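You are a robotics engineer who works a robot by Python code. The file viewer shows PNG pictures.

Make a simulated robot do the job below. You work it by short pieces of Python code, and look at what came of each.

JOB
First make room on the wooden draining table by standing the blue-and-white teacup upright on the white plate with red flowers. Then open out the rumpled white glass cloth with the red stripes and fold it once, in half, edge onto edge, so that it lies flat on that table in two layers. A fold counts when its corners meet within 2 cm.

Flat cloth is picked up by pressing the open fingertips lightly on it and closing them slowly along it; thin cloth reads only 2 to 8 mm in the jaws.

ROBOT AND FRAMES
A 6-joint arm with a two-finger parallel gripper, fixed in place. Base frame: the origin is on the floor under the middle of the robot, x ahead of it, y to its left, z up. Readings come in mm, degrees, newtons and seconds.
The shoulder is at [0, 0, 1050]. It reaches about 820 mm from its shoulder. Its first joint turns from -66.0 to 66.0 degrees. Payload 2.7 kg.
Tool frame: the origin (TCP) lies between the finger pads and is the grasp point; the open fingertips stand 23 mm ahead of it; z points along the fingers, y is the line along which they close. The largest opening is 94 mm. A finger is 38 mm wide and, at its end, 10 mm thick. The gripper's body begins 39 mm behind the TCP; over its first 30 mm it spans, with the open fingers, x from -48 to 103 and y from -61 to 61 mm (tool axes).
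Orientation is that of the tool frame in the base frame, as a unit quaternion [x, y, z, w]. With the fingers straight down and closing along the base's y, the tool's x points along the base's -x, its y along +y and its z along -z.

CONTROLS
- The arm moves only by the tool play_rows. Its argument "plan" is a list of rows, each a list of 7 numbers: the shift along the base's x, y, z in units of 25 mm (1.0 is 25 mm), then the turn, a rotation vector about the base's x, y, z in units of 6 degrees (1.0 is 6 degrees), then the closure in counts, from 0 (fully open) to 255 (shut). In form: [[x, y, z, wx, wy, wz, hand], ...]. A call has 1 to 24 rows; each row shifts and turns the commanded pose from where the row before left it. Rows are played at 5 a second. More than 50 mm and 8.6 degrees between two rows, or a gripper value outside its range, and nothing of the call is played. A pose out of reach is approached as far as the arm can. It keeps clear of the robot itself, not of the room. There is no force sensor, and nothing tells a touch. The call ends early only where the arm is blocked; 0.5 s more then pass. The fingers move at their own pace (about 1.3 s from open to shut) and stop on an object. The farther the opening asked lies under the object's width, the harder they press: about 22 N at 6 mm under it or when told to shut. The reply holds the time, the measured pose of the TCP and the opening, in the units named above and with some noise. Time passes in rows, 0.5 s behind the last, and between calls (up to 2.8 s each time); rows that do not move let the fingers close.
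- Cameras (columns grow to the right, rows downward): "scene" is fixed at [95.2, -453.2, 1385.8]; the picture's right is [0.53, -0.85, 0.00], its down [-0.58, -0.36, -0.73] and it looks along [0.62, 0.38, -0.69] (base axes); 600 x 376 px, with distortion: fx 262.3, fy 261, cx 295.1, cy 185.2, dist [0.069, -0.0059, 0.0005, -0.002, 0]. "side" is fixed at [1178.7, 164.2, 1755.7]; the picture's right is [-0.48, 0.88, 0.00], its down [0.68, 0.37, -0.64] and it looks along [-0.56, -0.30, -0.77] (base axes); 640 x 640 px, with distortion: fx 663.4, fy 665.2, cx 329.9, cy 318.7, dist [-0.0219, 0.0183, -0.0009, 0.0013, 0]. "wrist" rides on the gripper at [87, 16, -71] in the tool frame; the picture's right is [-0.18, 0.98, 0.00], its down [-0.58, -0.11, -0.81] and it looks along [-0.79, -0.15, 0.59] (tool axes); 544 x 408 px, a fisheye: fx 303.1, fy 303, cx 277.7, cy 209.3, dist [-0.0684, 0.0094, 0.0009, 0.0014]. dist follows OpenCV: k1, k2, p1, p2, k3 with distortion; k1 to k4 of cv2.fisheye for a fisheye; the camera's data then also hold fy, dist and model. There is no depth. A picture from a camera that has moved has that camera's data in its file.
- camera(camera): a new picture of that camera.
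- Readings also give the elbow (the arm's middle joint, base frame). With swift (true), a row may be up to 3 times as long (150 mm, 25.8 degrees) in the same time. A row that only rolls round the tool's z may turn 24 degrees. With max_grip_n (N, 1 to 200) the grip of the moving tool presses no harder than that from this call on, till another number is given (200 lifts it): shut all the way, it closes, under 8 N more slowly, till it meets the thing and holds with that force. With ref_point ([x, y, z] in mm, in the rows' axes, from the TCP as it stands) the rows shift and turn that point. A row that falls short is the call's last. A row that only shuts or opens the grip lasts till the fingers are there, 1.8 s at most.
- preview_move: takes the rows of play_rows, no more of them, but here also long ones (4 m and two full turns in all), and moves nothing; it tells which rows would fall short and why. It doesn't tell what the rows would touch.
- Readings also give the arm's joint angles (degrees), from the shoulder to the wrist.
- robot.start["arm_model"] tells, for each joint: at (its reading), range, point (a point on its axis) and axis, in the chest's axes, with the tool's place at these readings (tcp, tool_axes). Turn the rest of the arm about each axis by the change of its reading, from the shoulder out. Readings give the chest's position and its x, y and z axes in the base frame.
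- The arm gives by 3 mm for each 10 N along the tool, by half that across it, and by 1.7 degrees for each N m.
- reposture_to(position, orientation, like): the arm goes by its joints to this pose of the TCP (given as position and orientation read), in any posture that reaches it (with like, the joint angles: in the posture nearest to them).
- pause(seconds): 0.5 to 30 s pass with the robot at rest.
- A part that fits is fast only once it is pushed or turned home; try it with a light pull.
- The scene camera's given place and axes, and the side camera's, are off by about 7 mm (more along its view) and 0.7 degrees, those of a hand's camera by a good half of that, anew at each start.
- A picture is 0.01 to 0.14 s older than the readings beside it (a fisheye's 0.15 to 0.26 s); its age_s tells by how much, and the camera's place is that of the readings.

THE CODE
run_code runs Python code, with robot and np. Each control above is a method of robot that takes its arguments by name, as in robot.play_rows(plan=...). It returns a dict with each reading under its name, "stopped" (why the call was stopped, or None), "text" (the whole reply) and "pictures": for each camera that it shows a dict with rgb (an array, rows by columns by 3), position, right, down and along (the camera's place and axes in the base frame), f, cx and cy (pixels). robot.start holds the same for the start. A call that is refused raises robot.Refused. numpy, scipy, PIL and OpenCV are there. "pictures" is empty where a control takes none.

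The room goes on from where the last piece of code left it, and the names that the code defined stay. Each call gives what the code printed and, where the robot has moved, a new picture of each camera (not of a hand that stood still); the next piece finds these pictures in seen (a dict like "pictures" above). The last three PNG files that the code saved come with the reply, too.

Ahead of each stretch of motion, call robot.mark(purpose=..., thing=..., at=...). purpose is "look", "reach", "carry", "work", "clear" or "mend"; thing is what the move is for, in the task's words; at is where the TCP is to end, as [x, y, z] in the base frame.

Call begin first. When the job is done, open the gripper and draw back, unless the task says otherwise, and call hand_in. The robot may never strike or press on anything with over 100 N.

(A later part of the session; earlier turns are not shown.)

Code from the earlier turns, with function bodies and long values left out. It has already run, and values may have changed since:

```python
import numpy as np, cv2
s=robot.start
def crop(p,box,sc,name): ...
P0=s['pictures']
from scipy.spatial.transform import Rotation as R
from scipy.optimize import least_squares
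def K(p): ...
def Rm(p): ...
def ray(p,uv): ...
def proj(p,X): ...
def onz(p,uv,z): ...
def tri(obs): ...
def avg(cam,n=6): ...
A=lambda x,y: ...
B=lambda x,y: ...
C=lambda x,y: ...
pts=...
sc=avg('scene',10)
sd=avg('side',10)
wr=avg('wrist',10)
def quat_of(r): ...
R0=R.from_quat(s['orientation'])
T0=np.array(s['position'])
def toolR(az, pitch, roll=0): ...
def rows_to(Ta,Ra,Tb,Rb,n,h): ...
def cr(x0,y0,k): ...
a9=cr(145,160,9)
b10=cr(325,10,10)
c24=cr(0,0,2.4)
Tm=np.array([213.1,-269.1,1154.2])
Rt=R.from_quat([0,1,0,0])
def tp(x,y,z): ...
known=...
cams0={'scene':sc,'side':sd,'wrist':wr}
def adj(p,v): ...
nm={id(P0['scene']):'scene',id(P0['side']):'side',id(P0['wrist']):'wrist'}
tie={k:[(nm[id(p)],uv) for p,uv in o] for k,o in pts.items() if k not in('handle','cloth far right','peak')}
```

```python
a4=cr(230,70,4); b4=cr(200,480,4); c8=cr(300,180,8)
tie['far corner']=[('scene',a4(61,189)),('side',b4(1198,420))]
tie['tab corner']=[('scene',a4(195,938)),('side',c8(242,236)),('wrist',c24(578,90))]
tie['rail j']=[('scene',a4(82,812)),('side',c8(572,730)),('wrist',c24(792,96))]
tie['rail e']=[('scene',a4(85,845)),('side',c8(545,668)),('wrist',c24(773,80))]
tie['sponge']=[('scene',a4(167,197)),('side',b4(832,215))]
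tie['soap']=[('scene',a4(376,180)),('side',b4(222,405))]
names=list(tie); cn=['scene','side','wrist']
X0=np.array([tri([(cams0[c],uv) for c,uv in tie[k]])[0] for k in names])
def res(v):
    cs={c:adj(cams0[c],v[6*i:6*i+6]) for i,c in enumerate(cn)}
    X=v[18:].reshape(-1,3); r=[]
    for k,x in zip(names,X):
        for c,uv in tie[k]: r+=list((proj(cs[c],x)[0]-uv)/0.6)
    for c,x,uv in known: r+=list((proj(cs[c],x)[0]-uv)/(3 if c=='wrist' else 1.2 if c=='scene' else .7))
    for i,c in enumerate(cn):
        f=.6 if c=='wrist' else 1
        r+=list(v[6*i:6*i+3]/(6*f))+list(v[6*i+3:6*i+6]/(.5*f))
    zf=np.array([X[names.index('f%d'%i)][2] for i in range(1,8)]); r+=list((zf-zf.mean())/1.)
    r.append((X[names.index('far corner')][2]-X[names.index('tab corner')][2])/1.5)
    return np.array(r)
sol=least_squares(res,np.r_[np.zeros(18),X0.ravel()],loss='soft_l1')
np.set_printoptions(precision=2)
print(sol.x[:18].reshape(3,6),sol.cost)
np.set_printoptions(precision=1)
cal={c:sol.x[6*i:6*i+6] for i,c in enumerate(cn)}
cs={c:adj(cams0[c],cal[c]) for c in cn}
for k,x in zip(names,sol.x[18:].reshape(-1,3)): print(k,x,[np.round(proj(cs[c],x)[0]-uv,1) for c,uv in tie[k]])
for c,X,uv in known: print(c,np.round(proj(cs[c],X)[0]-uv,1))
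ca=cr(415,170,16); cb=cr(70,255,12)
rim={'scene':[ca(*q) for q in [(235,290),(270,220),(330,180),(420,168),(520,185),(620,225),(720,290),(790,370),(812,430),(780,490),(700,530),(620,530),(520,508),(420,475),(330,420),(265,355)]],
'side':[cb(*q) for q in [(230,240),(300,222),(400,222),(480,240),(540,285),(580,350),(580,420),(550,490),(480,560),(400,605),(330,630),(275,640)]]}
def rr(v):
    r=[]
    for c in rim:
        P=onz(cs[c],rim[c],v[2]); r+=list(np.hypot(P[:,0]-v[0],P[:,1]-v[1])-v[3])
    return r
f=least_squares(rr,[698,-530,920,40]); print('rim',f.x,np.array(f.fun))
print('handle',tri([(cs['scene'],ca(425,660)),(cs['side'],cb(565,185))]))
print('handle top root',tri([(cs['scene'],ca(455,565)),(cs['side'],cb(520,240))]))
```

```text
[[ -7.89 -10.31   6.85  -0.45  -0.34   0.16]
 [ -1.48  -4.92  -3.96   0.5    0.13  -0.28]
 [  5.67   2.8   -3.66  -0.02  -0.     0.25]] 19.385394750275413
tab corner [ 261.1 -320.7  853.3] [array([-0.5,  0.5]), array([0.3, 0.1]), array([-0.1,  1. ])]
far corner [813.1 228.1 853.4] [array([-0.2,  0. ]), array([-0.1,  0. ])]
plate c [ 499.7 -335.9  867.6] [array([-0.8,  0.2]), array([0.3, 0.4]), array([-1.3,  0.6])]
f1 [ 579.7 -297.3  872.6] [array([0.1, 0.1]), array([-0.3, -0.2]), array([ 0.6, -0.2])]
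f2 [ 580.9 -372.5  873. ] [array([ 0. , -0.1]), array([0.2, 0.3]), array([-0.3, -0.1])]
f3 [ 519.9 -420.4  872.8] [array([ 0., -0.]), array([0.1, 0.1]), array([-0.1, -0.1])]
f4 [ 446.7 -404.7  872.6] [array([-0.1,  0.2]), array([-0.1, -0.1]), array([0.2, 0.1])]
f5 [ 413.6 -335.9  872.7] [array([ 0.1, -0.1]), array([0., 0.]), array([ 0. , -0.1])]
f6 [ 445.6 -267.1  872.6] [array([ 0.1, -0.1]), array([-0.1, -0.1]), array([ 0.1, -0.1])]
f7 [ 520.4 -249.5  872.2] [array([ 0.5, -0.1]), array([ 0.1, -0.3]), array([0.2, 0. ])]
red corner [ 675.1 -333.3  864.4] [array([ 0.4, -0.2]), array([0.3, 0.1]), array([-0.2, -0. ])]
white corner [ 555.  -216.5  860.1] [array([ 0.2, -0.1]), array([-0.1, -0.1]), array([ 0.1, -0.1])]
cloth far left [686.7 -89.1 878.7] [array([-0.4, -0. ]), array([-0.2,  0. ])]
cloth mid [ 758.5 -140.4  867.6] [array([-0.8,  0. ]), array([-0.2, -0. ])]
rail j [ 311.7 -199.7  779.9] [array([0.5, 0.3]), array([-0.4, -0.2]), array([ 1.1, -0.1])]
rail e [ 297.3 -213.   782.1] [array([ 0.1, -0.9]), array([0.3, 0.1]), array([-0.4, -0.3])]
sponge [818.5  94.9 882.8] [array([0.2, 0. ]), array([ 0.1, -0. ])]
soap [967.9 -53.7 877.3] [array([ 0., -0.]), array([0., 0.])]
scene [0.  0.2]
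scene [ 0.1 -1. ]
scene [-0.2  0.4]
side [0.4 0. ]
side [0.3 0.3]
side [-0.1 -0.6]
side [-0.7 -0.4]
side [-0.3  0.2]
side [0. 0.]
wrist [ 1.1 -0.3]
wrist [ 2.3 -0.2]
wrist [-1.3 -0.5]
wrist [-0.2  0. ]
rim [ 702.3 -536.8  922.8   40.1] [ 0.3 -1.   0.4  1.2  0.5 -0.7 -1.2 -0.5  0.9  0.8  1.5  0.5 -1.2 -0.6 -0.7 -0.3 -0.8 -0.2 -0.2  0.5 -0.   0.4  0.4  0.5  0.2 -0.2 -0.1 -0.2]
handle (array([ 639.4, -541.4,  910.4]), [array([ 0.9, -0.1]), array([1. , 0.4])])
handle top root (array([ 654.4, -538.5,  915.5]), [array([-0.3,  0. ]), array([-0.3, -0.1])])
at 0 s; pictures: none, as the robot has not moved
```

```python
am=s['arm_model']; SH=np.array([0,0,1050.])
q0=np.array(am['at']); PT=np.array(am['point']); AX=np.array(am['axis']); RNG=np.array(am['range'])
JI=[0,1,3,4,5,6]
Rtool0=R.from_matrix(np.array(am['tool_axes']).T)
def fk(q6,full=False):
    Rr=np.eye(3); t=np.zeros(3); pts_=[]
    for j,qq in zip(JI,q6):
        a=AX[j]/np.linalg.norm(AX[j]); Rj=R.from_rotvec(a*np.radians(qq-q0[j])).as_matrix()
        pts_.append(Rr@PT[j]+t+SH)
        t=Rr@(PT[j]-Rj@PT[j])+t; Rr=Rr@Rj
    T=Rr@np.array(am['tcp'])+t+SH; Ro=R.from_matrix(Rr)*Rtool0
    return (T,Ro,np.array(pts_)) if full else (T,Ro)
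lo=RNG[JI,0]; hi=RNG[JI,1]
def ik(T,Ro,qi):
    def f(q):
        t,r=fk(q); return np.r_[t-T,np.degrees((r*Ro.inv()).as_rotvec())*3]
    o=least_squares(f,np.clip(qi,lo+.01,hi-.01),bounds=(lo,hi)); return o.x,np.linalg.norm(o.fun)
from scipy.optimize import minimize
def maxreach(pt,az,z,q5):
    d=np.array([np.cos(np.radians(az)),np.sin(np.radians(az)),0]); n=np.array([-d[1],d[0],0])
    def P(q): t,r=fk(q); return t+r.apply(pt)
    cons=[{'type':'eq','fun':lambda q:P(q)@n},{'type':'eq','fun':lambda q:P(q)[2]-z},{'type':'eq','fun':lambda q:fk(q)[1].apply([0,1,0])[2]*100}]
    best=[]
    for q7 in (-170,-90,0,90,170):
        o=minimize(lambda q:-P(q)@d,[-az,95,15,q5,0,q7],constraints=cons,bounds=list(zip(lo,hi)),method='SLSQP',options={'maxiter':300})
        t,r=fk(o.x)
        if o.success: print(pt,round(-o.fun,1),o.x,'T',t,'z',np.round(r.apply([0,0,1])*100),'x',np.round(r.apply([1,0,0])*100))
for pt in ([19,0,23],[19,-47,23],[19,47,23],[19,57,23]):
    for q5 in(-90,90): maxreach(pt,-40.3,912,q5)
```

```text
[19, 0, 23] 829.0 [ 38.5  94.4  12.1 -28.3 -10.4  27.3] T [ 615.3 -524.9  933.8] z [ 83. -55. -13.] x [-11.   7. -99.]
[19, 0, 23] 833.8 [ 40.3  94.4  15.6 -90.    0.  -90. ] T [ 614.5 -521.1  902. ] z [ 72. -61. -34.] x [ 26. -22.  94.]
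[19, 0, 23] 833.8 [ 40.3  94.4  15.6 -90.1   0.  -89.9] T [ 614.5 -521.1  902. ] z [ 72. -61. -34.] x [ 26. -22.  94.]
[19, 0, 23] 828.1 [ 40.3  94.4  11.4 -90.   -0.   90. ] T [ 618.6 -524.6  936.6] z [ 73. -62. -27.] x [-21.  18. -96.]
[19, 0, 23] 833.8 [ 40.3  94.4  15.6 -90.1   0.  -89.9] T [ 614.5 -521.1  902. ] z [ 72. -61. -34.] x [ 26. -22.  94.]
[19, 0, 23] 827.3 [ 43.4  94.5   8.3 164.   -1.4  16.1] T [ 611.5 -516.4  899.2] z [ 70. -67. -24.] x [ 18. -17.  97.]
[19, 0, 23] 826.3 [ 40.3  93.6   2.   90.    0.  -90. ] T [ 614.1 -520.8  933.2] z [ 76. -64. -10.] x [  -7.    6. -100.]
[19, 0, 23] 827.3 [ 43.4  94.5   8.3 164.   -1.4  16.1] T [ 611.5 -516.4  899.2] z [ 70. -67. -24.] x [ 18. -17.  97.]
[19, 0, 23] 824.8 [40.3 94.5  4.9 90.  -0.  90. ] T [ 609.4 -516.8  897. ] z [ 75. -64. -16.] x [ 12. -11.  99.]
[19, 0, 23] 829.0 [ 38.5  94.4  12.1 -28.3 -10.4  27.3] T [ 615.3 -524.9  933.8] z [ 83. -55. -13.] x [-11.   7. -99.]
[19, -47, 23] 838.3 [ 38.3  94.3  15.  -50.5 -18.6  47.2] T [ 639.6 -490.9  933.6] z [ 91. -40. -12.] x [-11.   5. -99.]
[19, -47, 23] 840.1 [  41.2   94.3   17.  -104.4   13.4  -71.1] T [ 586.4 -547.9  900.7] z [ 55. -78. -30.] x [ 17. -24.  95.]
[19, -47, 23] 840.1 [  41.2   94.3   17.  -104.4   13.4  -71.1] T [ 586.4 -547.9  900.7] z [ 55. -78. -30.] x [ 17. -24.  95.]
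[19, -47, 23] 838.3 [ 38.3  94.3  15.  -50.5 -18.6  47.2] T [ 639.6 -490.9  933.6] z [ 91. -40. -12.] x [-11.   5. -99.]
[19, -47, 23] 840.1 [  41.2   94.3   17.  -104.4   13.4  -71.1] T [ 586.4 -547.9  900.7] z [ 55. -78. -30.] x [ 17. -24.  95.]
[19, -47, 23] 831.9 [ 46.3  94.4   6.4 162.9  -6.5  17.6] T [ 581.1 -548.8  900.6] z [ 64. -71. -29.] x [ 19. -22.  96.]
[19, -47, 23] 832.0 [ 40.9  94.2   2.   98.1  14.4 -99.3] T [ 636.3 -486.5  932.5] z [ 89. -45.  -7.] x [  -6.    3. -100.]
[19, -47, 23] 832.3 [ 43.5  94.4   3.2 132.8 -12.8  49.2] T [ 580.7 -544.5  900.1] z [ 57. -77. -28.] x [ 17. -22.  96.]
[19, -47, 23] 832.3 [ 43.5  94.4   3.2 132.8 -12.8  49.2] T [ 580.7 -544.5  900.1] z [ 57. -77. -28.] x [ 17. -22.  96.]
[19, -47, 23] 838.3 [ 38.3  94.3  15.  -50.5 -18.6  47.2] T [ 639.6 -490.9  933.6] z [ 91. -40. -12.] x [-11.   5. -99.]
[19, 47, 23] 832.0 [ 39.7  94.2   2.   81.9 -14.4 -80.6] T [ 583.8 -548.3  932.5] z [ 59. -81.  -7.] x [  -4.    6. -100.]
[19, 47, 23] 840.1 [  39.4   94.3   17.   -75.6  -13.4 -108.9] T [ 636.3 -489.   900.7] z [ 86. -42. -30.] x [ 27. -13.  95.]
[19, 47, 23] 840.1 [  39.4   94.3   17.   -75.6  -13.4 -108.9] T [ 636.3 -489.   900.7] z [ 86. -42. -30.] x [ 27. -13.  95.]
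[19, 47, 23] 838.2 [  42.3   94.3   15.  -129.5   18.6  132.8] T [ 588.7 -550.9  933.6] z [ 55. -83. -12.] x [ -7.  10. -99.]
[19, 47, 23] 840.1 [  39.4   94.3   17.   -75.6  -13.4 -108.9] T [ 636.3 -489.   900.7] z [ 86. -42. -30.] x [ 27. -13.  95.]
[19, 47, 23] 826.1 [ 40.5  94.5  10.  164.    3.2  15.8] T [ 639.8 -481.4  897.9] z [ 76. -62. -20.] x [ 15. -13.  98.]
[19, 47, 23] 832.0 [ 39.7  94.2   2.   81.9 -14.4 -80.6] T [ 583.8 -548.3  932.5] z [ 59. -81.  -7.] x [  -4.    6. -100.]
[19, 47, 23] 832.3 [ 37.1  94.4   3.2  47.   12.8 131. ] T [ 632.  -484.   900.1] z [ 85. -44. -28.] x [ 25. -13.  96.]
[19, 47, 23] 832.3 [ 37.1  94.4   3.2  47.   12.8 131. ] T [ 632.  -484.   900.1] z [ 85. -44. -28.] x [ 25. -13.  96.]
[19, 47, 23] 832.0 [ 39.7  94.2   2.   81.9 -14.4 -80.6] T [ 583.8 -548.3  932.5] z [ 59. -81.  -7.] x [  -4.    6. -100.]
[19, 57, 23] 834.6 [ 39.8  94.1   2.   84.1 -16.9 -82.5] T [ 577.  -553.1  932.6] z [ 55. -83.  -7.] x [  -4.    6. -100.]
[19, 57, 23] 842.8 [  39.5   94.2   17.3  -76.6  -16.  -108.8] T [ 639.9 -481.9  900.6] z [ 88. -38. -29.] x [ 27. -12.  96.]
[19, 57, 23] 842.8 [  39.5   94.2   17.3  -76.6  -16.  -108.8] T [ 639.9 -481.9  900.6] z [ 88. -38. -29.] x [ 27. -12.  96.]
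[19, 57, 23] 841.2 [  42.2   94.2   15.5 -126.3   20.7  130.2] T [ 582.1 -555.9  933.6] z [ 51. -85. -12.] x [ -6.  10. -99.]
[19, 57, 23] 842.8 [  39.5   94.2   17.3  -76.6  -16.  -108.8] T [ 639.9 -481.9  900.6] z [ 88. -38. -29.] x [ 27. -12.  96.]
[19, 57, 23] 834.8 [ 37.6  94.4   2.7  54.7  15.9 122.6] T [ 635.1 -476.7  900. ] z [ 88. -39. -27.] x [ 25. -11.  96.]
[19, 57, 23] 834.6 [ 39.8  94.1   2.   84.1 -16.9 -82.5] T [ 577.  -553.1  932.6] z [ 55. -83.  -7.] x [  -4.    6. -100.]
[19, 57, 23] 834.8 [ 37.6  94.4   2.7  54.7  15.9 122.6] T [ 635.1 -476.7  900. ] z [ 88. -39. -27.] x [ 25. -11.  96.]
[19, 57, 23] 834.8 [ 37.6  94.4   2.7  54.7  15.9 122.6] T [ 635.1 -476.7  900. ] z [ 88. -39. -27.] x [ 25. -11.  96.]
[19, 57, 23] 834.6 [ 39.8  94.1   2.   84.1 -16.9 -82.6] T [ 577.  -553.1  932.6] z [ 55. -83.  -7.] x [  -4.    6. -100.]
at 0 s; pictures: none, as the robot has not moved
```

```python
from scipy.spatial.transform import Slerp
def path_rows(T0,R0,wps):
    rows=[];T=np.array(T0,float);Rr=R0
    for Tb,Rb,n,h in wps:
        rows+=rows_to(T,Rr,Tb,Rb,n,h);T=np.array(Tb,float);Rr=Rb
    return rows
for q in ([40.3,94.4,15.6,-90,0,-90],[40.3,91.4,21.6,-90,0,-90],[41.2,94.3,17,-104.4,13.4,-71.1],[39.5,94.2,17.3,-76.6,-16,-108.8]):
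    T,Rr=fk(q)
    d=np.array([T[0],T[1],0]);d/=np.linalg.norm(d)
    for ext in (-10,-5,0,5):
        rows=path_rows(T0,R0,[(T-d*300+[0,0,150],toolR(-40,60,180-1e-3) ,14,0),(T-d*60+[0,0,20],Rr,6,0),(T+d*ext,Rr,4,0)])
        try: print(q,ext,robot.preview_move(plan=rows)['text'])
        except robot.Refused as e: print(e)
print(toolR(-40,70,0).apply([1,0,0]),toolR(-40,70,0).apply([0,0,1]))
```

```text
[40.3, 94.4, 15.6, -90, 0, -90] -10 would fall short: row 13, 14, 15, 16, 17, 18, 19, 20, 21, 22, 23, 24 (row 13: joint 4 at its end (1 is at the shoulder); short by 7.0 mm and 5.0 degrees; no clear posture reaches the last pose from here)
[40.3, 94.4, 15.6, -90, 0, -90] -5 would fall short: row 13, 14, 15, 16, 17, 18, 19, 20, 21, 22, 23, 24 (row 13: joint 4 at its end (1 is at the shoulder); short by 7.0 mm and 5.0 degrees; another posture of the arm reaches the last pose)
[40.3, 94.4, 15.6, -90, 0, -90] 0 would fall short: row 13, 14, 15, 16, 17, 18, 19, 20, 21, 22, 23, 24 (row 13: joint 4 at its end (1 is at the shoulder); short by 7.0 mm and 5.0 degrees; another posture of the arm reaches the last pose)
[40.3, 94.4, 15.6, -90, 0, -90] 5 would fall short: row 13, 14, 15, 16, 17, 18, 19, 20, 21, 22, 23, 24 (row 13: joint 4 at its end (1 is at the shoulder); short by 7.0 mm and 5.0 degrees; no clear posture reaches the last pose from here)
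[40.3, 91.4, 21.6, -90, 0, -90] -10 would fall short: row 13, 14, 15, 16, 17, 18, 19, 20, 21, 22, 23, 24 (row 13: joint 4 at its end (1 is at the shoulder); short by 7.0 mm and 6.0 degrees; no clear posture reaches the last pose from here)
[40.3, 91.4, 21.6, -90, 0, -90] -5 would fall short: row 13, 14, 15, 16, 17, 18, 19, 20, 21, 22, 23, 24 (row 13: joint 4 at its end (1 is at the shoulder); short by 7.0 mm and 6.0 degrees; another posture of the arm reaches the last pose)
[40.3, 91.4, 21.6, -90, 0, -90] 0 would fall short: row 13, 14, 15, 16, 17, 18, 19, 20, 21, 22, 23, 24 (row 13: joint 4 at its end (1 is at the shoulder); short by 7.0 mm and 6.0 degrees; another posture of the arm reaches the last pose)
[40.3, 91.4, 21.6, -90, 0, -90] 5 would fall short: row 13, 14, 15, 16, 17, 18, 19, 20, 21, 22, 23, 24 (row 13: joint 4 at its end (1 is at the shoulder); short by 7.0 mm and 6.0 degrees; no clear posture reaches the last pose from here)
[41.2, 94.3, 17, -104.4, 13.4, -71.1] -10 would fall short: row 13, 14, 15, 16, 17, 18 (row 13: joint 4 at its end (1 is at the shoulder); short by 13.0 mm and 10.0 degrees; another posture of the arm reaches the last pose)
[41.2, 94.3, 17, -104.4, 13.4, -71.1] -5 would fall short: row 13, 14, 15, 16, 17, 18 (row 13: joint 4 at its end (1 is at the shoulder); short by 13.0 mm and 10.0 degrees; another posture of the arm reaches the last pose)
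[41.2, 94.3, 17, -104.4, 13.4, -71.1] 0 would fall short: row 13, 14, 15, 16, 17, 18 (row 13: joint 4 at its end (1 is at the shoulder); short by 13.0 mm and 10.0 degrees; another posture of the arm reaches the last pose)
[41.2, 94.3, 17, -104.4, 13.4, -71.1] 5 would fall short: row 13, 14, 15, 16, 17, 18, 24 (row 13: joint 4 at its end (1 is at the shoulder); short by 13.0 mm and 10.0 degrees; no clear posture reaches the last pose from here)
[39.5, 94.2, 17.3, -76.6, -16, -108.8] -10 would fall short: row 14, 15, 16, 17, 18, 19, 20, 21, 22, 23, 24 (row 14: joint 4 at its end (1 is at the shoulder); short by 14.0 mm and 10.0 degrees; another posture of the arm reaches the last pose)
[39.5, 94.2, 17.3, -76.6, -16, -108.8] -5 would fall short: row 14, 15, 16, 17, 18, 19, 20, 21, 22, 23, 24 (row 14: joint 4 at its end (1 is at the shoulder); short by 14.0 mm and 10.0 degrees; another posture of the arm reaches the last pose)
[39.5, 94.2, 17.3, -76.6, -16, -108.8] 0 would fall short: row 14, 15, 16, 17, 18, 19, 20, 21, 22, 23, 24 (row 14: joint 4 at its end (1 is at the shoulder); short by 14.0 mm and 10.0 degrees; another posture of the arm reaches the last pose)
[39.5, 94.2, 17.3, -76.6, -16, -108.8] 5 would fall short: row 14, 15, 16, 17, 18, 19, 20, 21, 22, 23, 24 (row 14: joint 4 at its end (1 is at the shoulder); short by 14.0 mm and 10.0 degrees; no clear posture reaches the last pose from here)
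[-0.3  0.2 -0.9] [ 0.7 -0.6 -0.3]
at 0 s; pictures: scene, wrist, side
```

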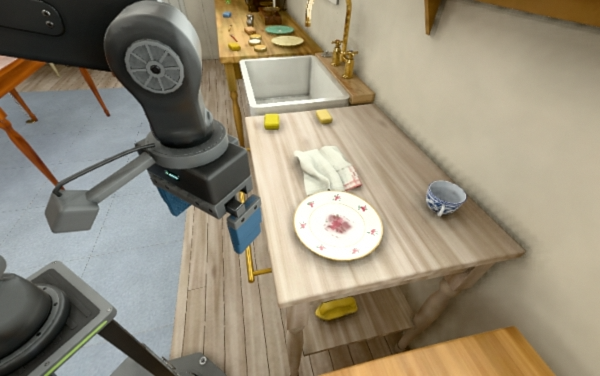

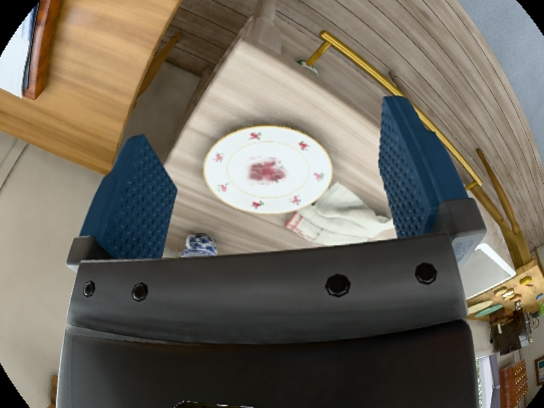

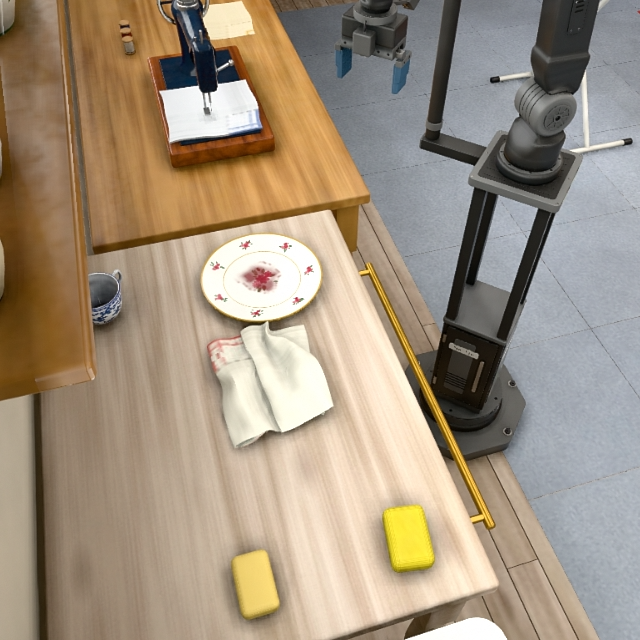

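```python
def jac(q):
    t,r=fk(q);J=[]
    for i in range(6):
        d=np.zeros(6);d[i]=1e-3;t2,r2=fk(q+d)
        J.append(np.r_[(t2-t)/1e-3*57.3/200,(r2*r.inv()).as_rotvec()/1e-3*57.3])
    return np.array(J).T
CMD=[np.array([213.3,-269.0,1154.5]),R.from_quat([0,1,0,0])]
def poses_rows(poses,hs,start=None):
    T,Rr=start or CMD; rows=[]
    if np.isscalar(hs): hs=[hs]*len(poses)
    for (t,r),h in zip(poses,hs):
        rows.append([float(x) for x in np.r_[(t-T)/25,np.degrees((r*Rr.inv()).as_rotvec())/6]]+[float(h)]);T,Rr=t,r
    return rows
def rowmax(rows):
    a=np.array(rows);return np.linalg.norm(a[:,:3],axis=1).max()*25,np.linalg.norm(a[:,3:6],axis=1).max()*6
# box on the gripper's -x side
for uv in (b10(280,430),b10(440,468),b10(280,240),b10(450,272)):
    d=ray(cs['side'],[uv])[0];p=cs['side']['position'];X=p+d*(Tm[0]+48-p[0])/d[0];print('box',Rt.inv().apply(X-Tm))
qF=np.array([39.9,94.6,17,-75.6,-13.4,-108.9]);TF,RF=fk(qF)
er=np.array([np.cos(np.radians(-39)),np.sin(np.radians(-39)),0])
q=qF.copy()
for back,up in((1,0),(3,1),(6,2),(10,5),(20,10),(30,20),(45,35)):
    q,e=ik(TF-er*back+[0,0,up],RF,q+[0,-1,2,0,0,0]);print(back,up,q,round(e,2),round(np.linalg.det(jac(q)),3))
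qP=q.copy()
qS=q0[JI]
for a in np.linspace(0,1,11):
    q=qS+(qP-qS)*a;t,r=fk(q);print(q,t,round(np.linalg.det(jac(q)),3),np.round(r.apply([0,0,1])*100))
```

```text
box [-48.  -14.  -46.2]
box [-48.   14.8 -47.3]
box [-48.  -15.3 -77.7]
box [-48.   14.5 -80. ]
1 0 [  39.1   91.6   22.4  -64.7  -13.6 -119.8] 0.0 -0.248
3 1 [  38.6   89.1   26.7  -57.2  -14.  -127.3] 0.0 -0.452
6 2 [  38.2   86.8   30.7  -50.9  -14.7 -133.6] 0.0 -0.656
10 5 [  37.9   84.1   35.1  -45.4  -15.7 -139.2] 0.0 -0.884
20 10 [  37.5   79.4   43.   -37.3  -17.8 -147.4] 0.0 -1.324
30 20 [  37.3   75.    49.6  -32.9  -19.5 -152. ] 0.0 -1.696
45 35 [  37.    69.5   57.8  -28.8  -21.7 -156.1] 0.0 -2.136
[ 43.4  -1.2 104.1   0.   77.1 -43.4] [ 213.3 -269.  1154.5] 4.263 [   0.   -0. -100.]
[ 42.8   5.9  99.5  -2.9  67.2 -54.7] [ 255.  -313.2 1140. ] 4.483 [  6. -12. -99.]
[ 42.2  12.9  94.8  -5.8  57.3 -66. ] [ 297.6 -354.4 1123.9] 4.45 [ 13. -24. -96.]
[ 41.5  20.   90.2  -8.6  47.4 -77.2] [ 340.7 -391.3 1106.2] 4.141 [ 21. -34. -92.]
[ 40.9  27.1  85.6 -11.5  37.6 -88.5] [ 383.8 -422.9 1086.7] 3.56 [ 30. -42. -86.]
[ 40.2  34.1  80.9 -14.4  27.7 -99.8] [ 426.2 -448.4 1065.4] 2.743 [ 39. -48. -78.]
[  39.6   41.2   76.3  -17.3   17.8 -111.1] [ 467.2 -467.  1042.2] 1.756 [ 49. -52. -70.]
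[  39.    48.3   71.7  -20.2    7.9 -122.3] [ 505.7 -478.1 1017. ] 0.68 [ 59. -54. -61.]
[  38.3   55.3   67.   -23.    -1.9 -133.6] [ 540.8 -481.5  990. ] -0.388 [ 68. -52. -51.]
[  37.7   62.4   62.4  -25.9  -11.8 -144.9] [ 571.5 -477.1  961.3] -1.355 [ 77. -48. -41.]
[  37.    69.5   57.8  -28.8  -21.7 -156.1] [ 596.7 -465.2  931.1] -2.136 [ 85. -42. -30.]
at 0 s; pictures: none, as the robot has not moved
```

```python
def ease(n):
    a=np.arange(1,n+1)/n; return 0.6*a+0.4*(1-np.cos(np.pi*a))/2
def jpath(qa,qb,n,e=True):
    return [fk(qa+(qb-qa)*a) for a in (ease(n) if e else np.arange(1,n+1)/n)]
def prev(rows):
    try: return robot.preview_move(plan=rows)['text']
    except robot.Refused as e: return 'REFUSED '+str(e)
for n in (18,20,21):
    ps=jpath(qS,qP,n)+jpath(qP,qF,3,False)
    rows=poses_rows(ps,0);print(n,rowmax(rows[:n]),prev(rows))
```

```text
18 (np.float64(37.27608842551219), np.float64(11.255008313203064)) every row is in reach
20 (np.float64(33.604215447097985), np.float64(10.132568728550508)) every row is in reach
21 (np.float64(31.958900651337157), np.float64(9.64401819481618)) every row is in reach
at 0 s; pictures: scene, wrist, side
```

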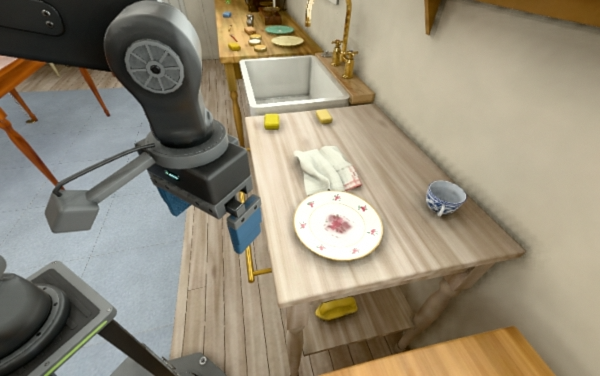

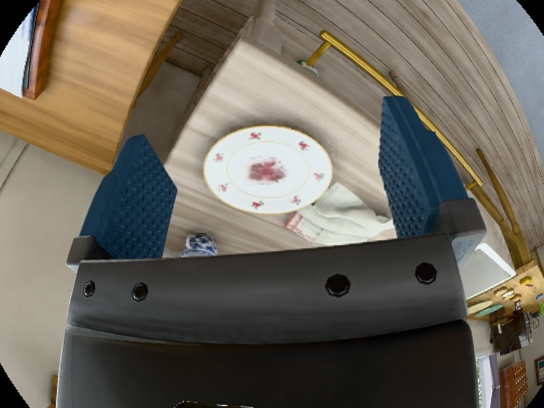

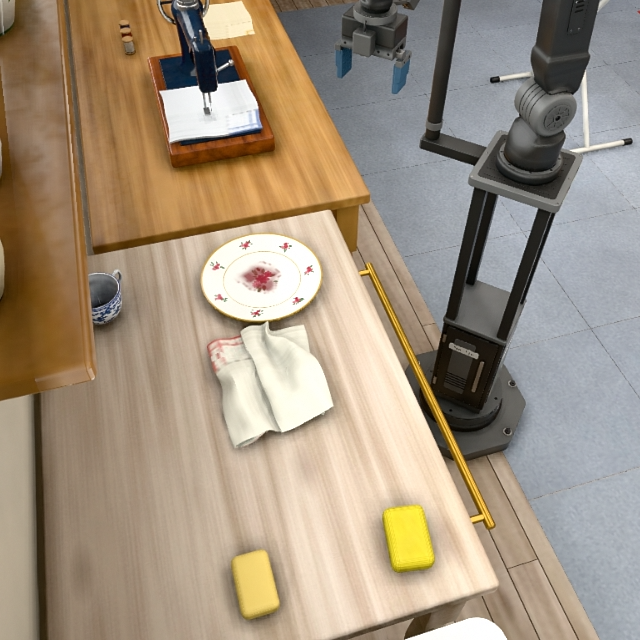

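```python
LOG=[]
def play(poses,hs,**kw):
    rows=poses_rows(poses,hs)
    r=robot.play_rows(plan=rows,**kw)
    CMD[0],CMD[1]=np.array(poses[-1][0],float),poses[-1][1]
    e=np.array(r['position'])-CMD[0]; ea=np.degrees((R.from_quat(r['orientation'])*CMD[1].inv()).as_rotvec())
    print('t',r['clock'],'pos',r['position'],'err',e,ea,'w',r['width'],'q',r['joint angles'],'stopped',r['stopped'])
    LOG.append(r); return r
qP,e=ik(TF-er*30+[0,0,25],RF,np.array([37.3,75.,49.6,-32.9,-19.5,-152.]))
ps=jpath(qS,qP,24); rows=poses_rows(ps,0); print(rowmax(rows),prev(rows))
print(min((t+r.apply([-48,y,z]))[2] for t,r in ps for y in(-15,15) for z in(-46,-80)))
if rowmax(rows)[1]<8.55:
    robot.mark(purpose='reach',thing='blue-and-white teacup',at=[float(x) for x in TF])
    r=play(ps,0); print(r['text'], qP)
```

```text
(np.float64(29.2763146163069), np.float64(8.427275660774662)) every row is in reach
889.4011477758991
t 5.3 pos [607.7, -475.2, 920.1] err [-0.7 -0.5 -1. ] [0.1 0.1 0.1] w 94.3 q [37.3, 74.4, 0.0, 50.0, -33.5, -19.5, -151.3] stopped None
clock: 5.3
position: [607.7, -475.2, 920.1]
orientation: [0.787, -0.184, 0.574, 0.132]
width: 94.3
joint angles: [37.3, 74.4, 0.0, 50.0, -33.5, -19.5, -151.3]
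elbow: [249.9, -190.4, 1110.0]
joints allow a turn about the tool's z of: [320.0, -20.0]
chest position: [-0.7, 0.9, 1049.8]
chest axes: [[1.0, 0.0, 0.0], [0.0, 1.0, 0.0], [0.0, 0.0, 1.0]] [  37.3   74.4   50.1  -33.2  -19.4 -151.6]
at 5 s; pictures: scene, wrist, side
```

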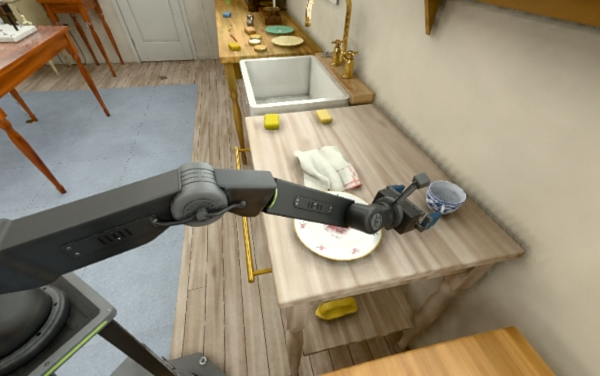

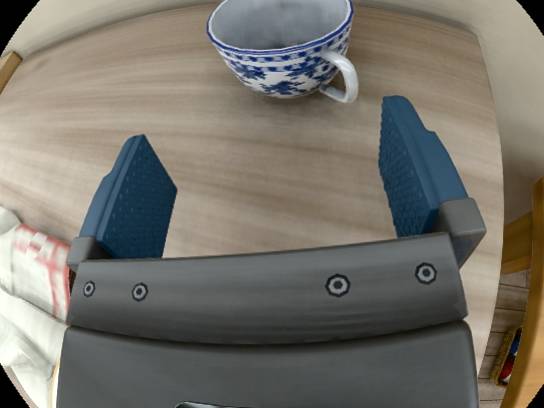

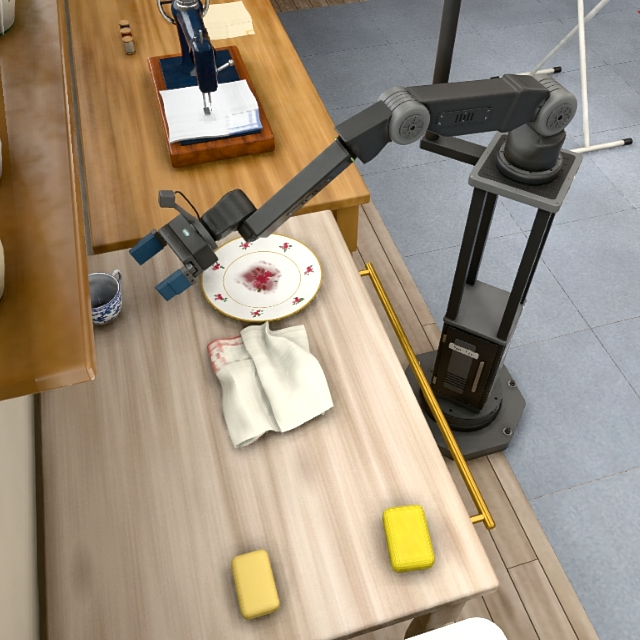

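```python
def avgw(n=10):
    rs=[robot.camera(camera='wrist') for i in range(n)]
    ps=[r['pictures']['wrist'] for r in rs]
    q=dict(ps[-1]); q['rgb']=np.mean([p['rgb'].astype(float) for p in ps],0).round().astype(np.uint8)
    for k in('position','right','down','along'): q[k]=np.mean([p[k] for p in ps],0)
    return q,rs
w1,rs=avgw(); print(rs[0]['text']); print([r['pictures']['wrist']['position'] for r in rs[:4]], rs[0].keys())
sc1=avg('scene',10); sd1=avg('side',10)
crop(w1,(195,0,425,140),6,'a.png')
crop(sd1,(80,220,210,335),9,'b.png')
crop(sc1,(370,165,480,245),11,'c.png')
```

```text
taken
[array([ 564.9, -469.2, 1024.2]), array([ 564.9, -469.2, 1024.2]), array([ 564.9, -469.2, 1024.2]), array([ 564.9, -469.2, 1024.2])] dict_keys(['stopped', 'text', 'taken', 'pictures'])
at 5 s; pictures: a.png, b.png, c.png
```

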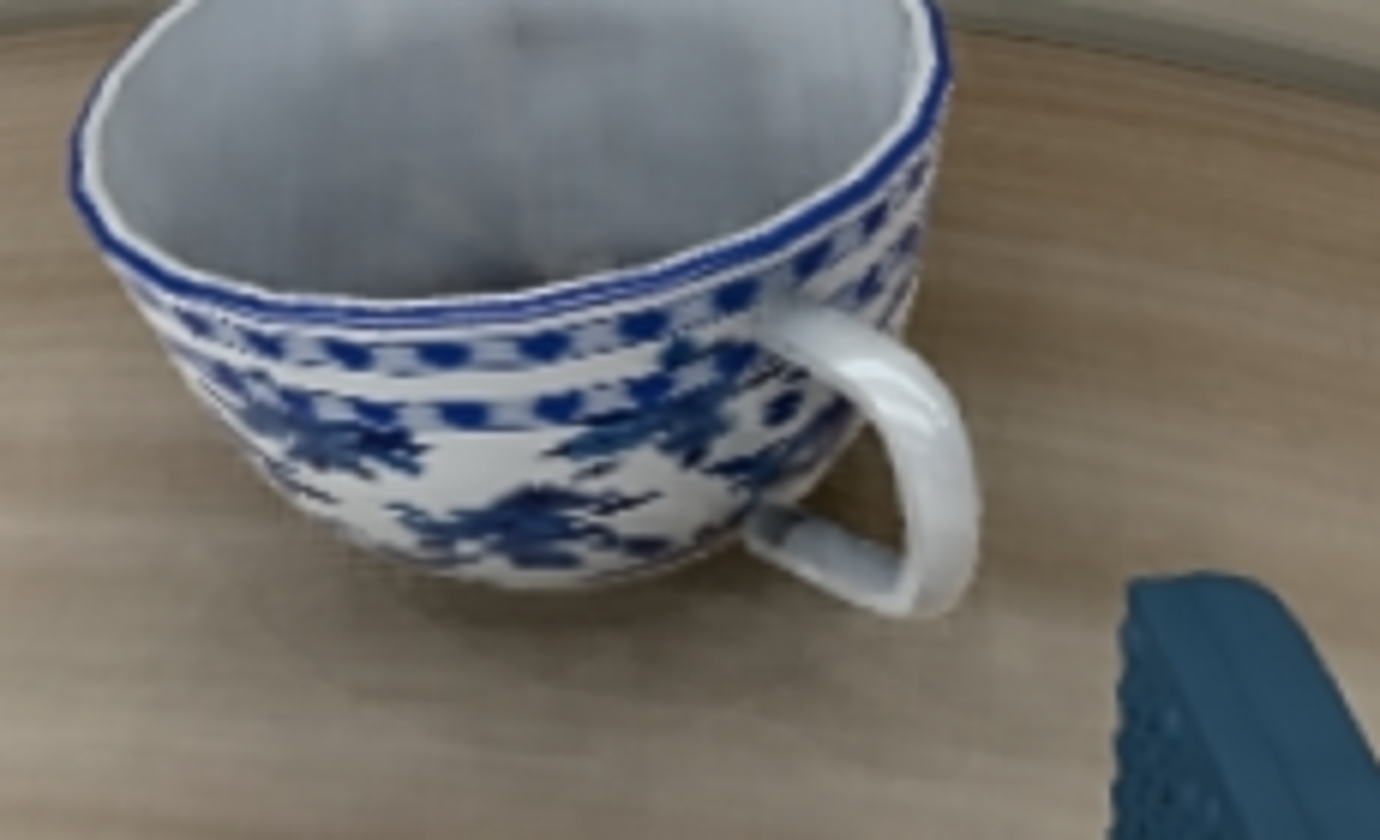

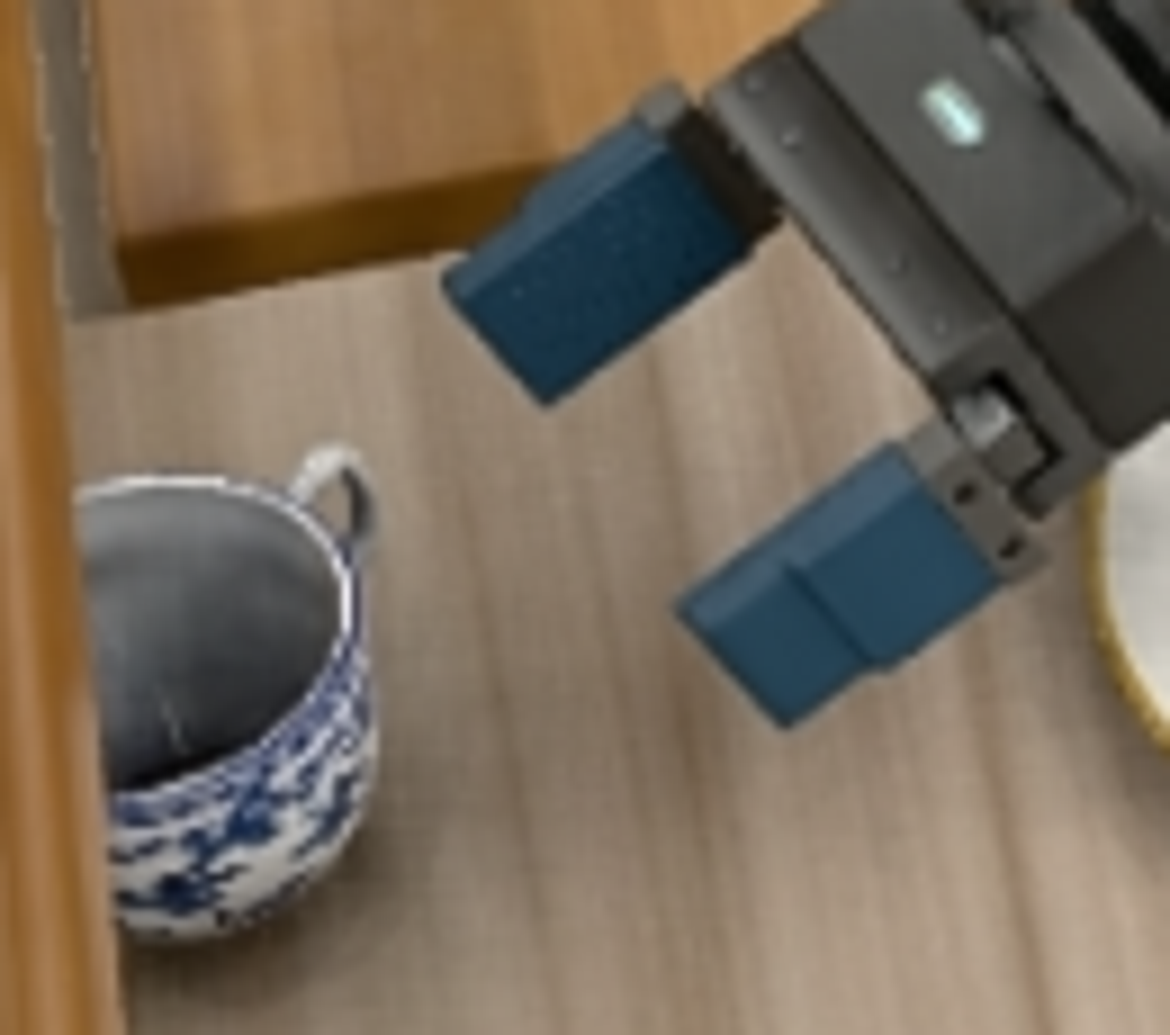

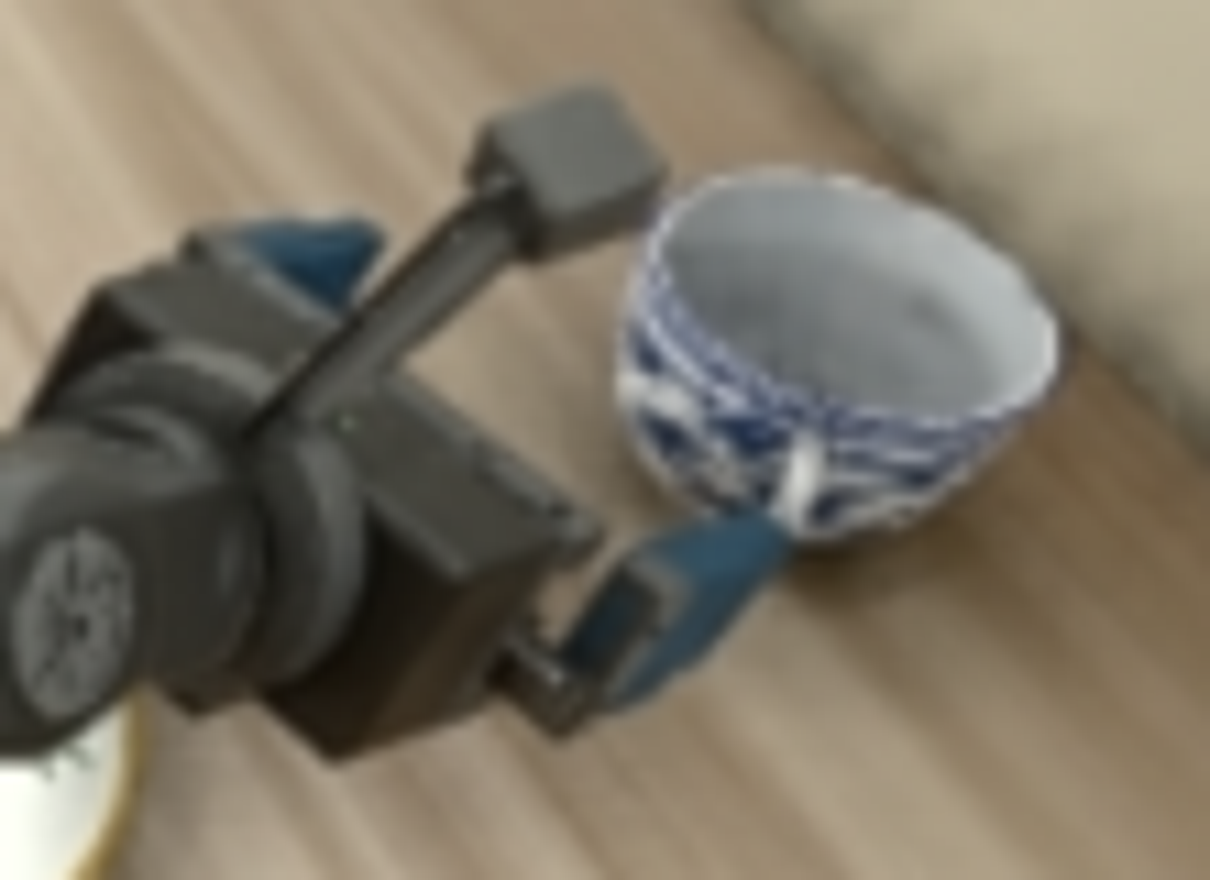

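```python
r1=LOG[-1]
T1=(np.array(r1['position'])+CMD[0])/2; R1=CMD[1]
def mount_of(p,T,Rr): return Rr.inv().apply(p['position']-T),Rr.inv().apply(Rm(p))
np.set_printoptions(precision=3)
m0=mount_of(wr,Tm,Rt); m1=mount_of(w1,T1,R1); print(m0,m1)
np.set_printoptions(precision=1)
Mp=np.array([87,16,-71.]); MR=R.from_matrix(((m0[1]+m1[1])/2).T)
def wcam(p,T,Rr,v):
    q=dict(p); q['position']=T+Rr.apply(Mp+v[:3]); M=(Rr*R.from_rotvec(np.radians(v[3:6]))*MR).as_matrix()
    q['right'],q['down'],q['along']=M[:,0],M[:,1],M[:,2]; return q
w6=cr(195,0,6); s9=cr(80,220,9); c11=cr(370,165,11)
fing_w=[([19,-47,23],c24(345,321)),([-19,-47,23],c24(426,458)),([19,47,23],w6(1127,580)),([-19,47,23],c24(907,400))]
k0=[(c,Rt.inv().apply(X-Tm),uv) for c,X,uv in known if c!='wrist']
k1=[('side',[19,47,23],s9(441,287)),('side',[-19,47,23],s9(546,410)),('side',[19,-57,23],s9(682,618)),('side',[-19,-57,23],s9(785,731)),('side',[19,-47,23],s9(672,602)),
    ('scene',[19,-47,23],c11(386,238)),('scene',[19,57,23],c11(797,535))]
rimw=[w6(*q) for q in [(160,15),(100,85),(80,150),(85,205),(130,258),(210,292),(310,308),(430,312),(550,297),(660,272),(770,232),(860,178),(920,115),(938,55),(925,5)]]
hw=[w6(*q) for q in [(790,328),(850,355),(905,405),(935,470),(943,535),(930,585),(880,585),(830,560),(780,528)]]
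hs_=[s9(*q) for q in [(300,490),(318,465),(340,457),(358,480),(363,510),(358,540)]]
def unpack(v):
    return {'scene':adj(sc,v[0:6]),'side':adj(sd,v[6:12]),'wrist':wcam(wr,Tm+v[18:21],Rt,v[12:18]),'w1':wcam(w1,T1+v[21:24],R1,v[12:18])}
def res2(v):
    c_=unpack(v); X=v[28:].reshape(-1,3); r=[]
    for k,x in zip(names,X):
        for c,uv in tie[k]: r+=list((proj(c_[c],x)[0]-uv)/0.6)
    for c,x,uv in k0: r+=list((proj(c_[c],Tm+v[18:21]+Rt.apply(x))[0]-uv)/(1.2 if c=='scene' else .6))
    for c,x,uv in k1: r+=list((proj(c_[c],T1+v[21:24]+R1.apply(x))[0]-uv)/(.7 if c=='scene' else .5))
    for x,uv in fing_w: r+=list((proj(c_['w1'],T1+v[21:24]+R1.apply(x))[0]-uv)/2)
    for i in range(3):
        f=.6 if i==2 else 1
        r+=list(v[6*i:6*i+3]/(6*f))+list(v[6*i+3:6*i+6]/(.5*f))
    r+=list(v[18:24]/.6)
    for c,uvs,sg in(('scene',rim['scene'],1.5),('side',rim['side'],1),('w1',rimw,.6)):
        P=onz(c_[c],uvs,v[26]); r+=list((np.hypot(P[:,0]-v[24],P[:,1]-v[25])-v[27]-(0.6 if c=='w1' else 0))/sg)
    zf=np.array([X[names.index('f%d'%i)][2] for i in range(1,8)]); r+=list((zf-zf.mean())/1.)
    r.append((X[names.index('far corner')][2]-X[names.index('tab corner')][2])/1.5)
    return np.array(r)
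sol2=least_squares(res2,np.r_[sol.x[:12],np.zeros(12),702,-537,923,40,sol.x[18:]],loss='soft_l1')
v=sol2.x; c_=unpack(v)
np.set_printoptions(precision=2);print(v[:24].reshape(4,6),v[24:28],sol2.cost);np.set_printoptions(precision=1)
for k,x in zip(names,v[28:].reshape(-1,3)): print(k,x)
for c,x,uv in k1: print(c,proj(c_[c],T1+v[21:24]+R1.apply(x))[0]-uv)
for x,uv in fing_w: print(proj(c_['w1'],T1+v[21:24]+R1.apply(x))[0]-uv)
CUP=v[24:27].copy()
def onplane(p,uv,phi):
    n=np.array([-np.sin(np.radians(phi)),np.cos(np.radians(phi)),0]);d=ray(p,uv);t=((CUP-p['position'])@n)/(d@n);P=p['position']+d*t[:,None]
    return np.c_[np.hypot(*(P-CUP)[:,:2].T),P[:,2]],P
for phi in (181,183,185,187,189):
    print(phi,'w',onplane(c_['w1'],hw,phi)[0].tolist().__repr__()[:0],np.round(onplane(c_['w1'],hw,phi)[0]).tolist());print('   s',np.round(onplane(c_['side'],hs_,phi)[0]).tolist())
```

```text
(array([ 85.2,  17. , -71.8]), array([[-0.183,  0.983,  0.001],
       [-0.581, -0.108, -0.807],
       [-0.793, -0.148,  0.591]])) (array([ 86.138,  13.797, -70.794]), array([[-0.186,  0.983,  0.003],
       [-0.582, -0.108, -0.806],
       [-0.792, -0.152,  0.591]]))
[[ -7.22 -10.03   5.57  -0.39  -0.37   0.27]
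 [  0.11  -3.27  -5.88   0.56   0.28  -0.17]
 [ -7.92   3.66   3.99  -0.07  -0.08  -0.5 ]
 [  0.08   0.2   -0.18  -0.03  -0.11   0.19]] [ 703.17 -534.84  921.78   40.41] 35.83695866274825
tab corner [ 261.4 -319.8  853.3]
far corner [812.6 229.9 853.4]
plate c [ 500.  -334.5  867.1]
f1 [ 579.9 -295.7  872. ]
f2 [ 581.3 -370.9  872.4]
f3 [ 520.4 -418.9  872.2]
f4 [ 447.1 -403.3  872.1]
f5 [ 413.9 -334.7  872.2]
f6 [ 445.8 -266.   872.1]
f7 [ 520.5 -248.2  871.6]
red corner [ 675.5 -331.4  863.7]
white corner [ 555.1 -215.   859.6]
cloth far left [686.7 -87.4 878.2]
cloth mid [ 758.6 -138.4  867. ]
rail j [ 311.7 -198.8  780.1]
rail e [ 297.4 -212.2  782.3]
sponge [818.3  96.8 882.5]
soap [967.9 -51.3 876.8]
side [1.2 1.7]
side [-0.1 -0.1]
side [0.8 1.2]
side [-0.5  0.1]
side [-0.8 -0.7]
scene [ 1.3 -0. ]
scene [ 0.5 -0.2]
[-0.6  0.3]
[1.  0.7]
[-0.  -0.2]
[-0.   1.1]
181 w  [[45.0, 914.0], [53.0, 918.0], [60.0, 917.0], [64.0, 913.0], [65.0, 906.0], [64.0, 898.0], [57.0, 891.0], [49.0, 887.0], [41.0, 884.0]]
   s [[48.0, 916.0], [54.0, 917.0], [59.0, 915.0], [62.0, 906.0], [61.0, 899.0], [57.0, 893.0]]
183 w  [[43.0, 912.0], [51.0, 915.0], [58.0, 914.0], [62.0, 910.0], [63.0, 902.0], [61.0, 894.0], [55.0, 887.0], [47.0, 884.0], [39.0, 881.0]]
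   s [[49.0, 914.0], [55.0, 915.0], [61.0, 912.0], [64.0, 903.0], [62.0, 896.0], [59.0, 891.0]]
185 w  [[41.0, 910.0], [49.0, 912.0], [56.0, 911.0], [59.0, 906.0], [60.0, 899.0], [59.0, 891.0], [52.0, 884.0], [45.0, 881.0], [37.0, 879.0]]
   s [[51.0, 912.0], [57.0, 913.0], [63.0, 909.0], [66.0, 900.0], [64.0, 893.0], [61.0, 888.0]]
187 w  [[39.0, 908.0], [47.0, 910.0], [54.0, 908.0], [57.0, 903.0], [58.0, 895.0], [57.0, 887.0], [50.0, 881.0], [43.0, 878.0], [36.0, 876.0]]
   s [[53.0, 909.0], [59.0, 910.0], [65.0, 906.0], [68.0, 897.0], [67.0, 890.0], [63.0, 885.0]]
189 w  [[38.0, 906.0], [45.0, 907.0], [52.0, 906.0], [55.0, 900.0], [57.0, 892.0], [55.0, 884.0], [49.0, 878.0], [42.0, 875.0], [34.0, 874.0]]
   s [[54.0, 907.0], [61.0, 907.0], [68.0, 903.0], [70.0, 894.0], [69.0, 887.0], [65.0, 882.0]]
at 5 s; pictures: none, as the robot has not moved
```

```python
CAL=sol2.x.copy(); SC,SD=c_['scene'],c_['side']
# plate rim
pr={'side':[B(*q) for q in [(565,310),(600,225),(700,155),(820,133),(930,155),(1020,225),(1048,300),(1010,390),(930,448),(700,470),(610,415)]],
'wrist':[C(*q) for q in [(215,280),(270,180),(360,122),(480,102),(600,122),(690,190),(730,280),(680,380),(500,455),(380,440),(270,380)]]}
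def rr(v):
    r=[]
    for c in pr:
        P=onz(c_[c],pr[c],v[2]); r+=list(np.hypot(P[:,0]-v[0],P[:,1]-v[1])-v[3])
    return r
f=least_squares(rr,[500,-335,875,110]); print('plate',f.x,np.array(f.fun)); PL=f.x
H=CUP+63.3*np.array([np.cos(np.radians(182.3)),np.sin(np.radians(182.3)),0]);H[2]=903
azH=np.degrees(np.arctan2(H[1],H[0]));print(H,azH,np.hypot(*H[:2]))
def maxpose(pt,az,z,qi):
    d=np.array([np.cos(np.radians(az)),np.sin(np.radians(az)),0]); n=np.array([-d[1],d[0],0])
    def P(q): t,r=fk(q); return t+r.apply(pt)
    cons=[{'type':'eq','fun':lambda q:P(q)@n},{'type':'eq','fun':lambda q:P(q)[2]-z},{'type':'eq','fun':lambda q:fk(q)[1].apply([0,1,0])[2]*100}]
    o=minimize(lambda q:-P(q)@d,qi,constraints=cons,bounds=list(zip(lo,hi)),method='SLSQP',options={'maxiter':300});return o.x,-o.fun
qA,reach=maxpose([19,47,23],azH-np.degrees(8.5/836),910,qF); TA,RA=fk(qA);print(qA,reach,TA)
print('handle in tool',RA.inv().apply(H-TA),'cup',RA.inv().apply(CUP-TA))
for y in(-15,15):
    for z in(-46,-80):
        P=TA+RA.apply([-48,y,z]);print(P,np.hypot(*(P[:2]-PL[:2]))-PL[3])
qn=np.array(r1['joint angles'])[JI]
ps=jpath(qP,qA,7)
for t,r in ps: print(t,r.inv().apply(H-t),t+r.apply([-48,-15,-80]))
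print(prev(poses_rows(ps,0)))
```

```text
plate [ 501.1 -332.6  876.6  108. ] [ 1.1  1.2  1.1  0.6 -0.5 -1.2  1.  -0.4 -1.9  1.  -0.1  0.8 -3.3 -1.   0.6  2.9  0.3  1.  -1.9  1.4 -0.9 -1.8]
[ 639.9 -537.4  903. ] -40.02214932360077 835.6332062660949
[  39.7   94.4   17.   -75.6  -13.4 -108.9] 839.7497960215005 [ 633.4 -492.2  898.8]
handle in tool [11.8 37.7 23.3] cup [46.4  7.6 70.7]
[ 587.7 -453.   866.9] 40.322047961881566
[ 558.6 -438.7  877.2] 12.709621582635421
[ 574.5 -479.9  866.9] 56.61393591903652
[ 545.4 -465.7  877.2] 32.246421425537534
[ 614.1 -477.6  919.3] [-0.4 42.8 51.8] [ 538.9 -424.5  898. ]
[ 620.6 -481.   916.6] [ 0.  42.9 43.5] [ 545.  -428.6  895.3]
[ 626.5 -484.5  913.1] [ 1.4 42.5 35.7] [ 550.6 -432.4  891.8]
[ 630.8 -487.5  909. ] [ 3.7 41.5 29.5] [ 554.8 -435.5  887.8]
[ 633.1 -489.8  904.9] [ 6.5 40.2 25.6] [ 557.3 -437.4  883.7]
[ 633.7 -491.3  901.4] [ 9.4 38.9 23.8] [ 558.4 -438.4  880. ]
[ 633.4 -492.2  898.8] [11.8 37.7 23.3] [ 558.6 -438.7  877.2]
every row is in reach
at 5 s; pictures: scene, wrist, side
```

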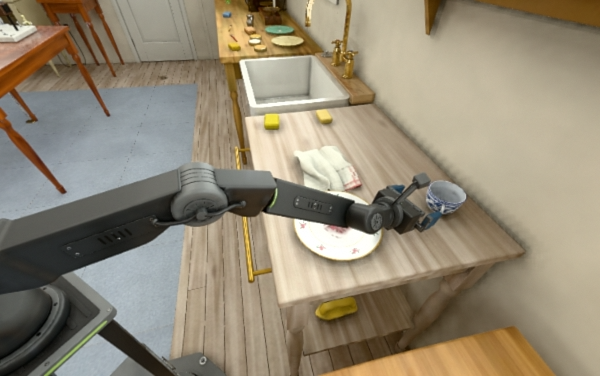

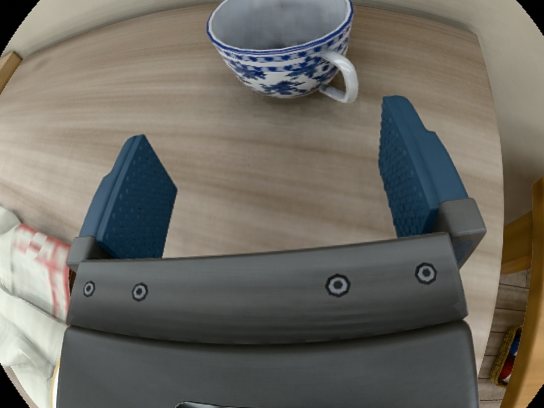

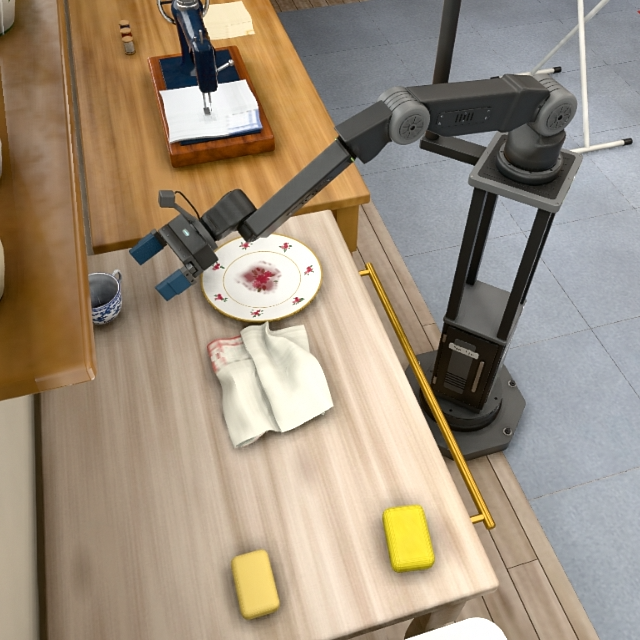

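```python
qA,reach=maxpose([19,47,23],azH-np.degrees(8/836),909,qF); TA,RA=fk(qA)
ps=jpath(qP,qA,7)
ps[-1]=(ps[-1][0]+er*0.5,ps[-1][1])
r=play(ps,0); print(r['text'],qA)
w2,_=avgw(6); sd2=avg('side',6)
crop(w2,(195,0,445,190),5,'a.png')
crop(sd2,(80,220,210,335),9,'b.png')
```

```text
t 7.4 pos [632.8, -492.2, 898.3] err [-1.2 -0.2  0.5] [ 0.1 -0.2 -0.1] w 94.3 q [39.4, 93.2, 0.0, 19.4, -70.5, -13.6, -114.0] stopped None
clock: 7.4
position: [632.8, -492.2, 898.3]
orientation: [0.785, -0.183, 0.576, 0.133]
width: 94.3
joint angles: [39.4, 93.2, 0.0, 19.4, -70.5, -13.6, -114.0]
elbow: [244.9, -201.9, 1006.1]
joints allow a turn about the tool's z of: [290.0, -70.0]
chest position: [-0.7, 0.9, 1049.8]
chest axes: [[1.0, 0.0, 0.0], [0.0, 1.0, 0.0], [0.0, 0.0, 1.0]] [  39.7   94.5   17.   -75.6  -13.4 -108.9]
at 7 s; pictures: scene, wrist, side, a.png, b.png
```

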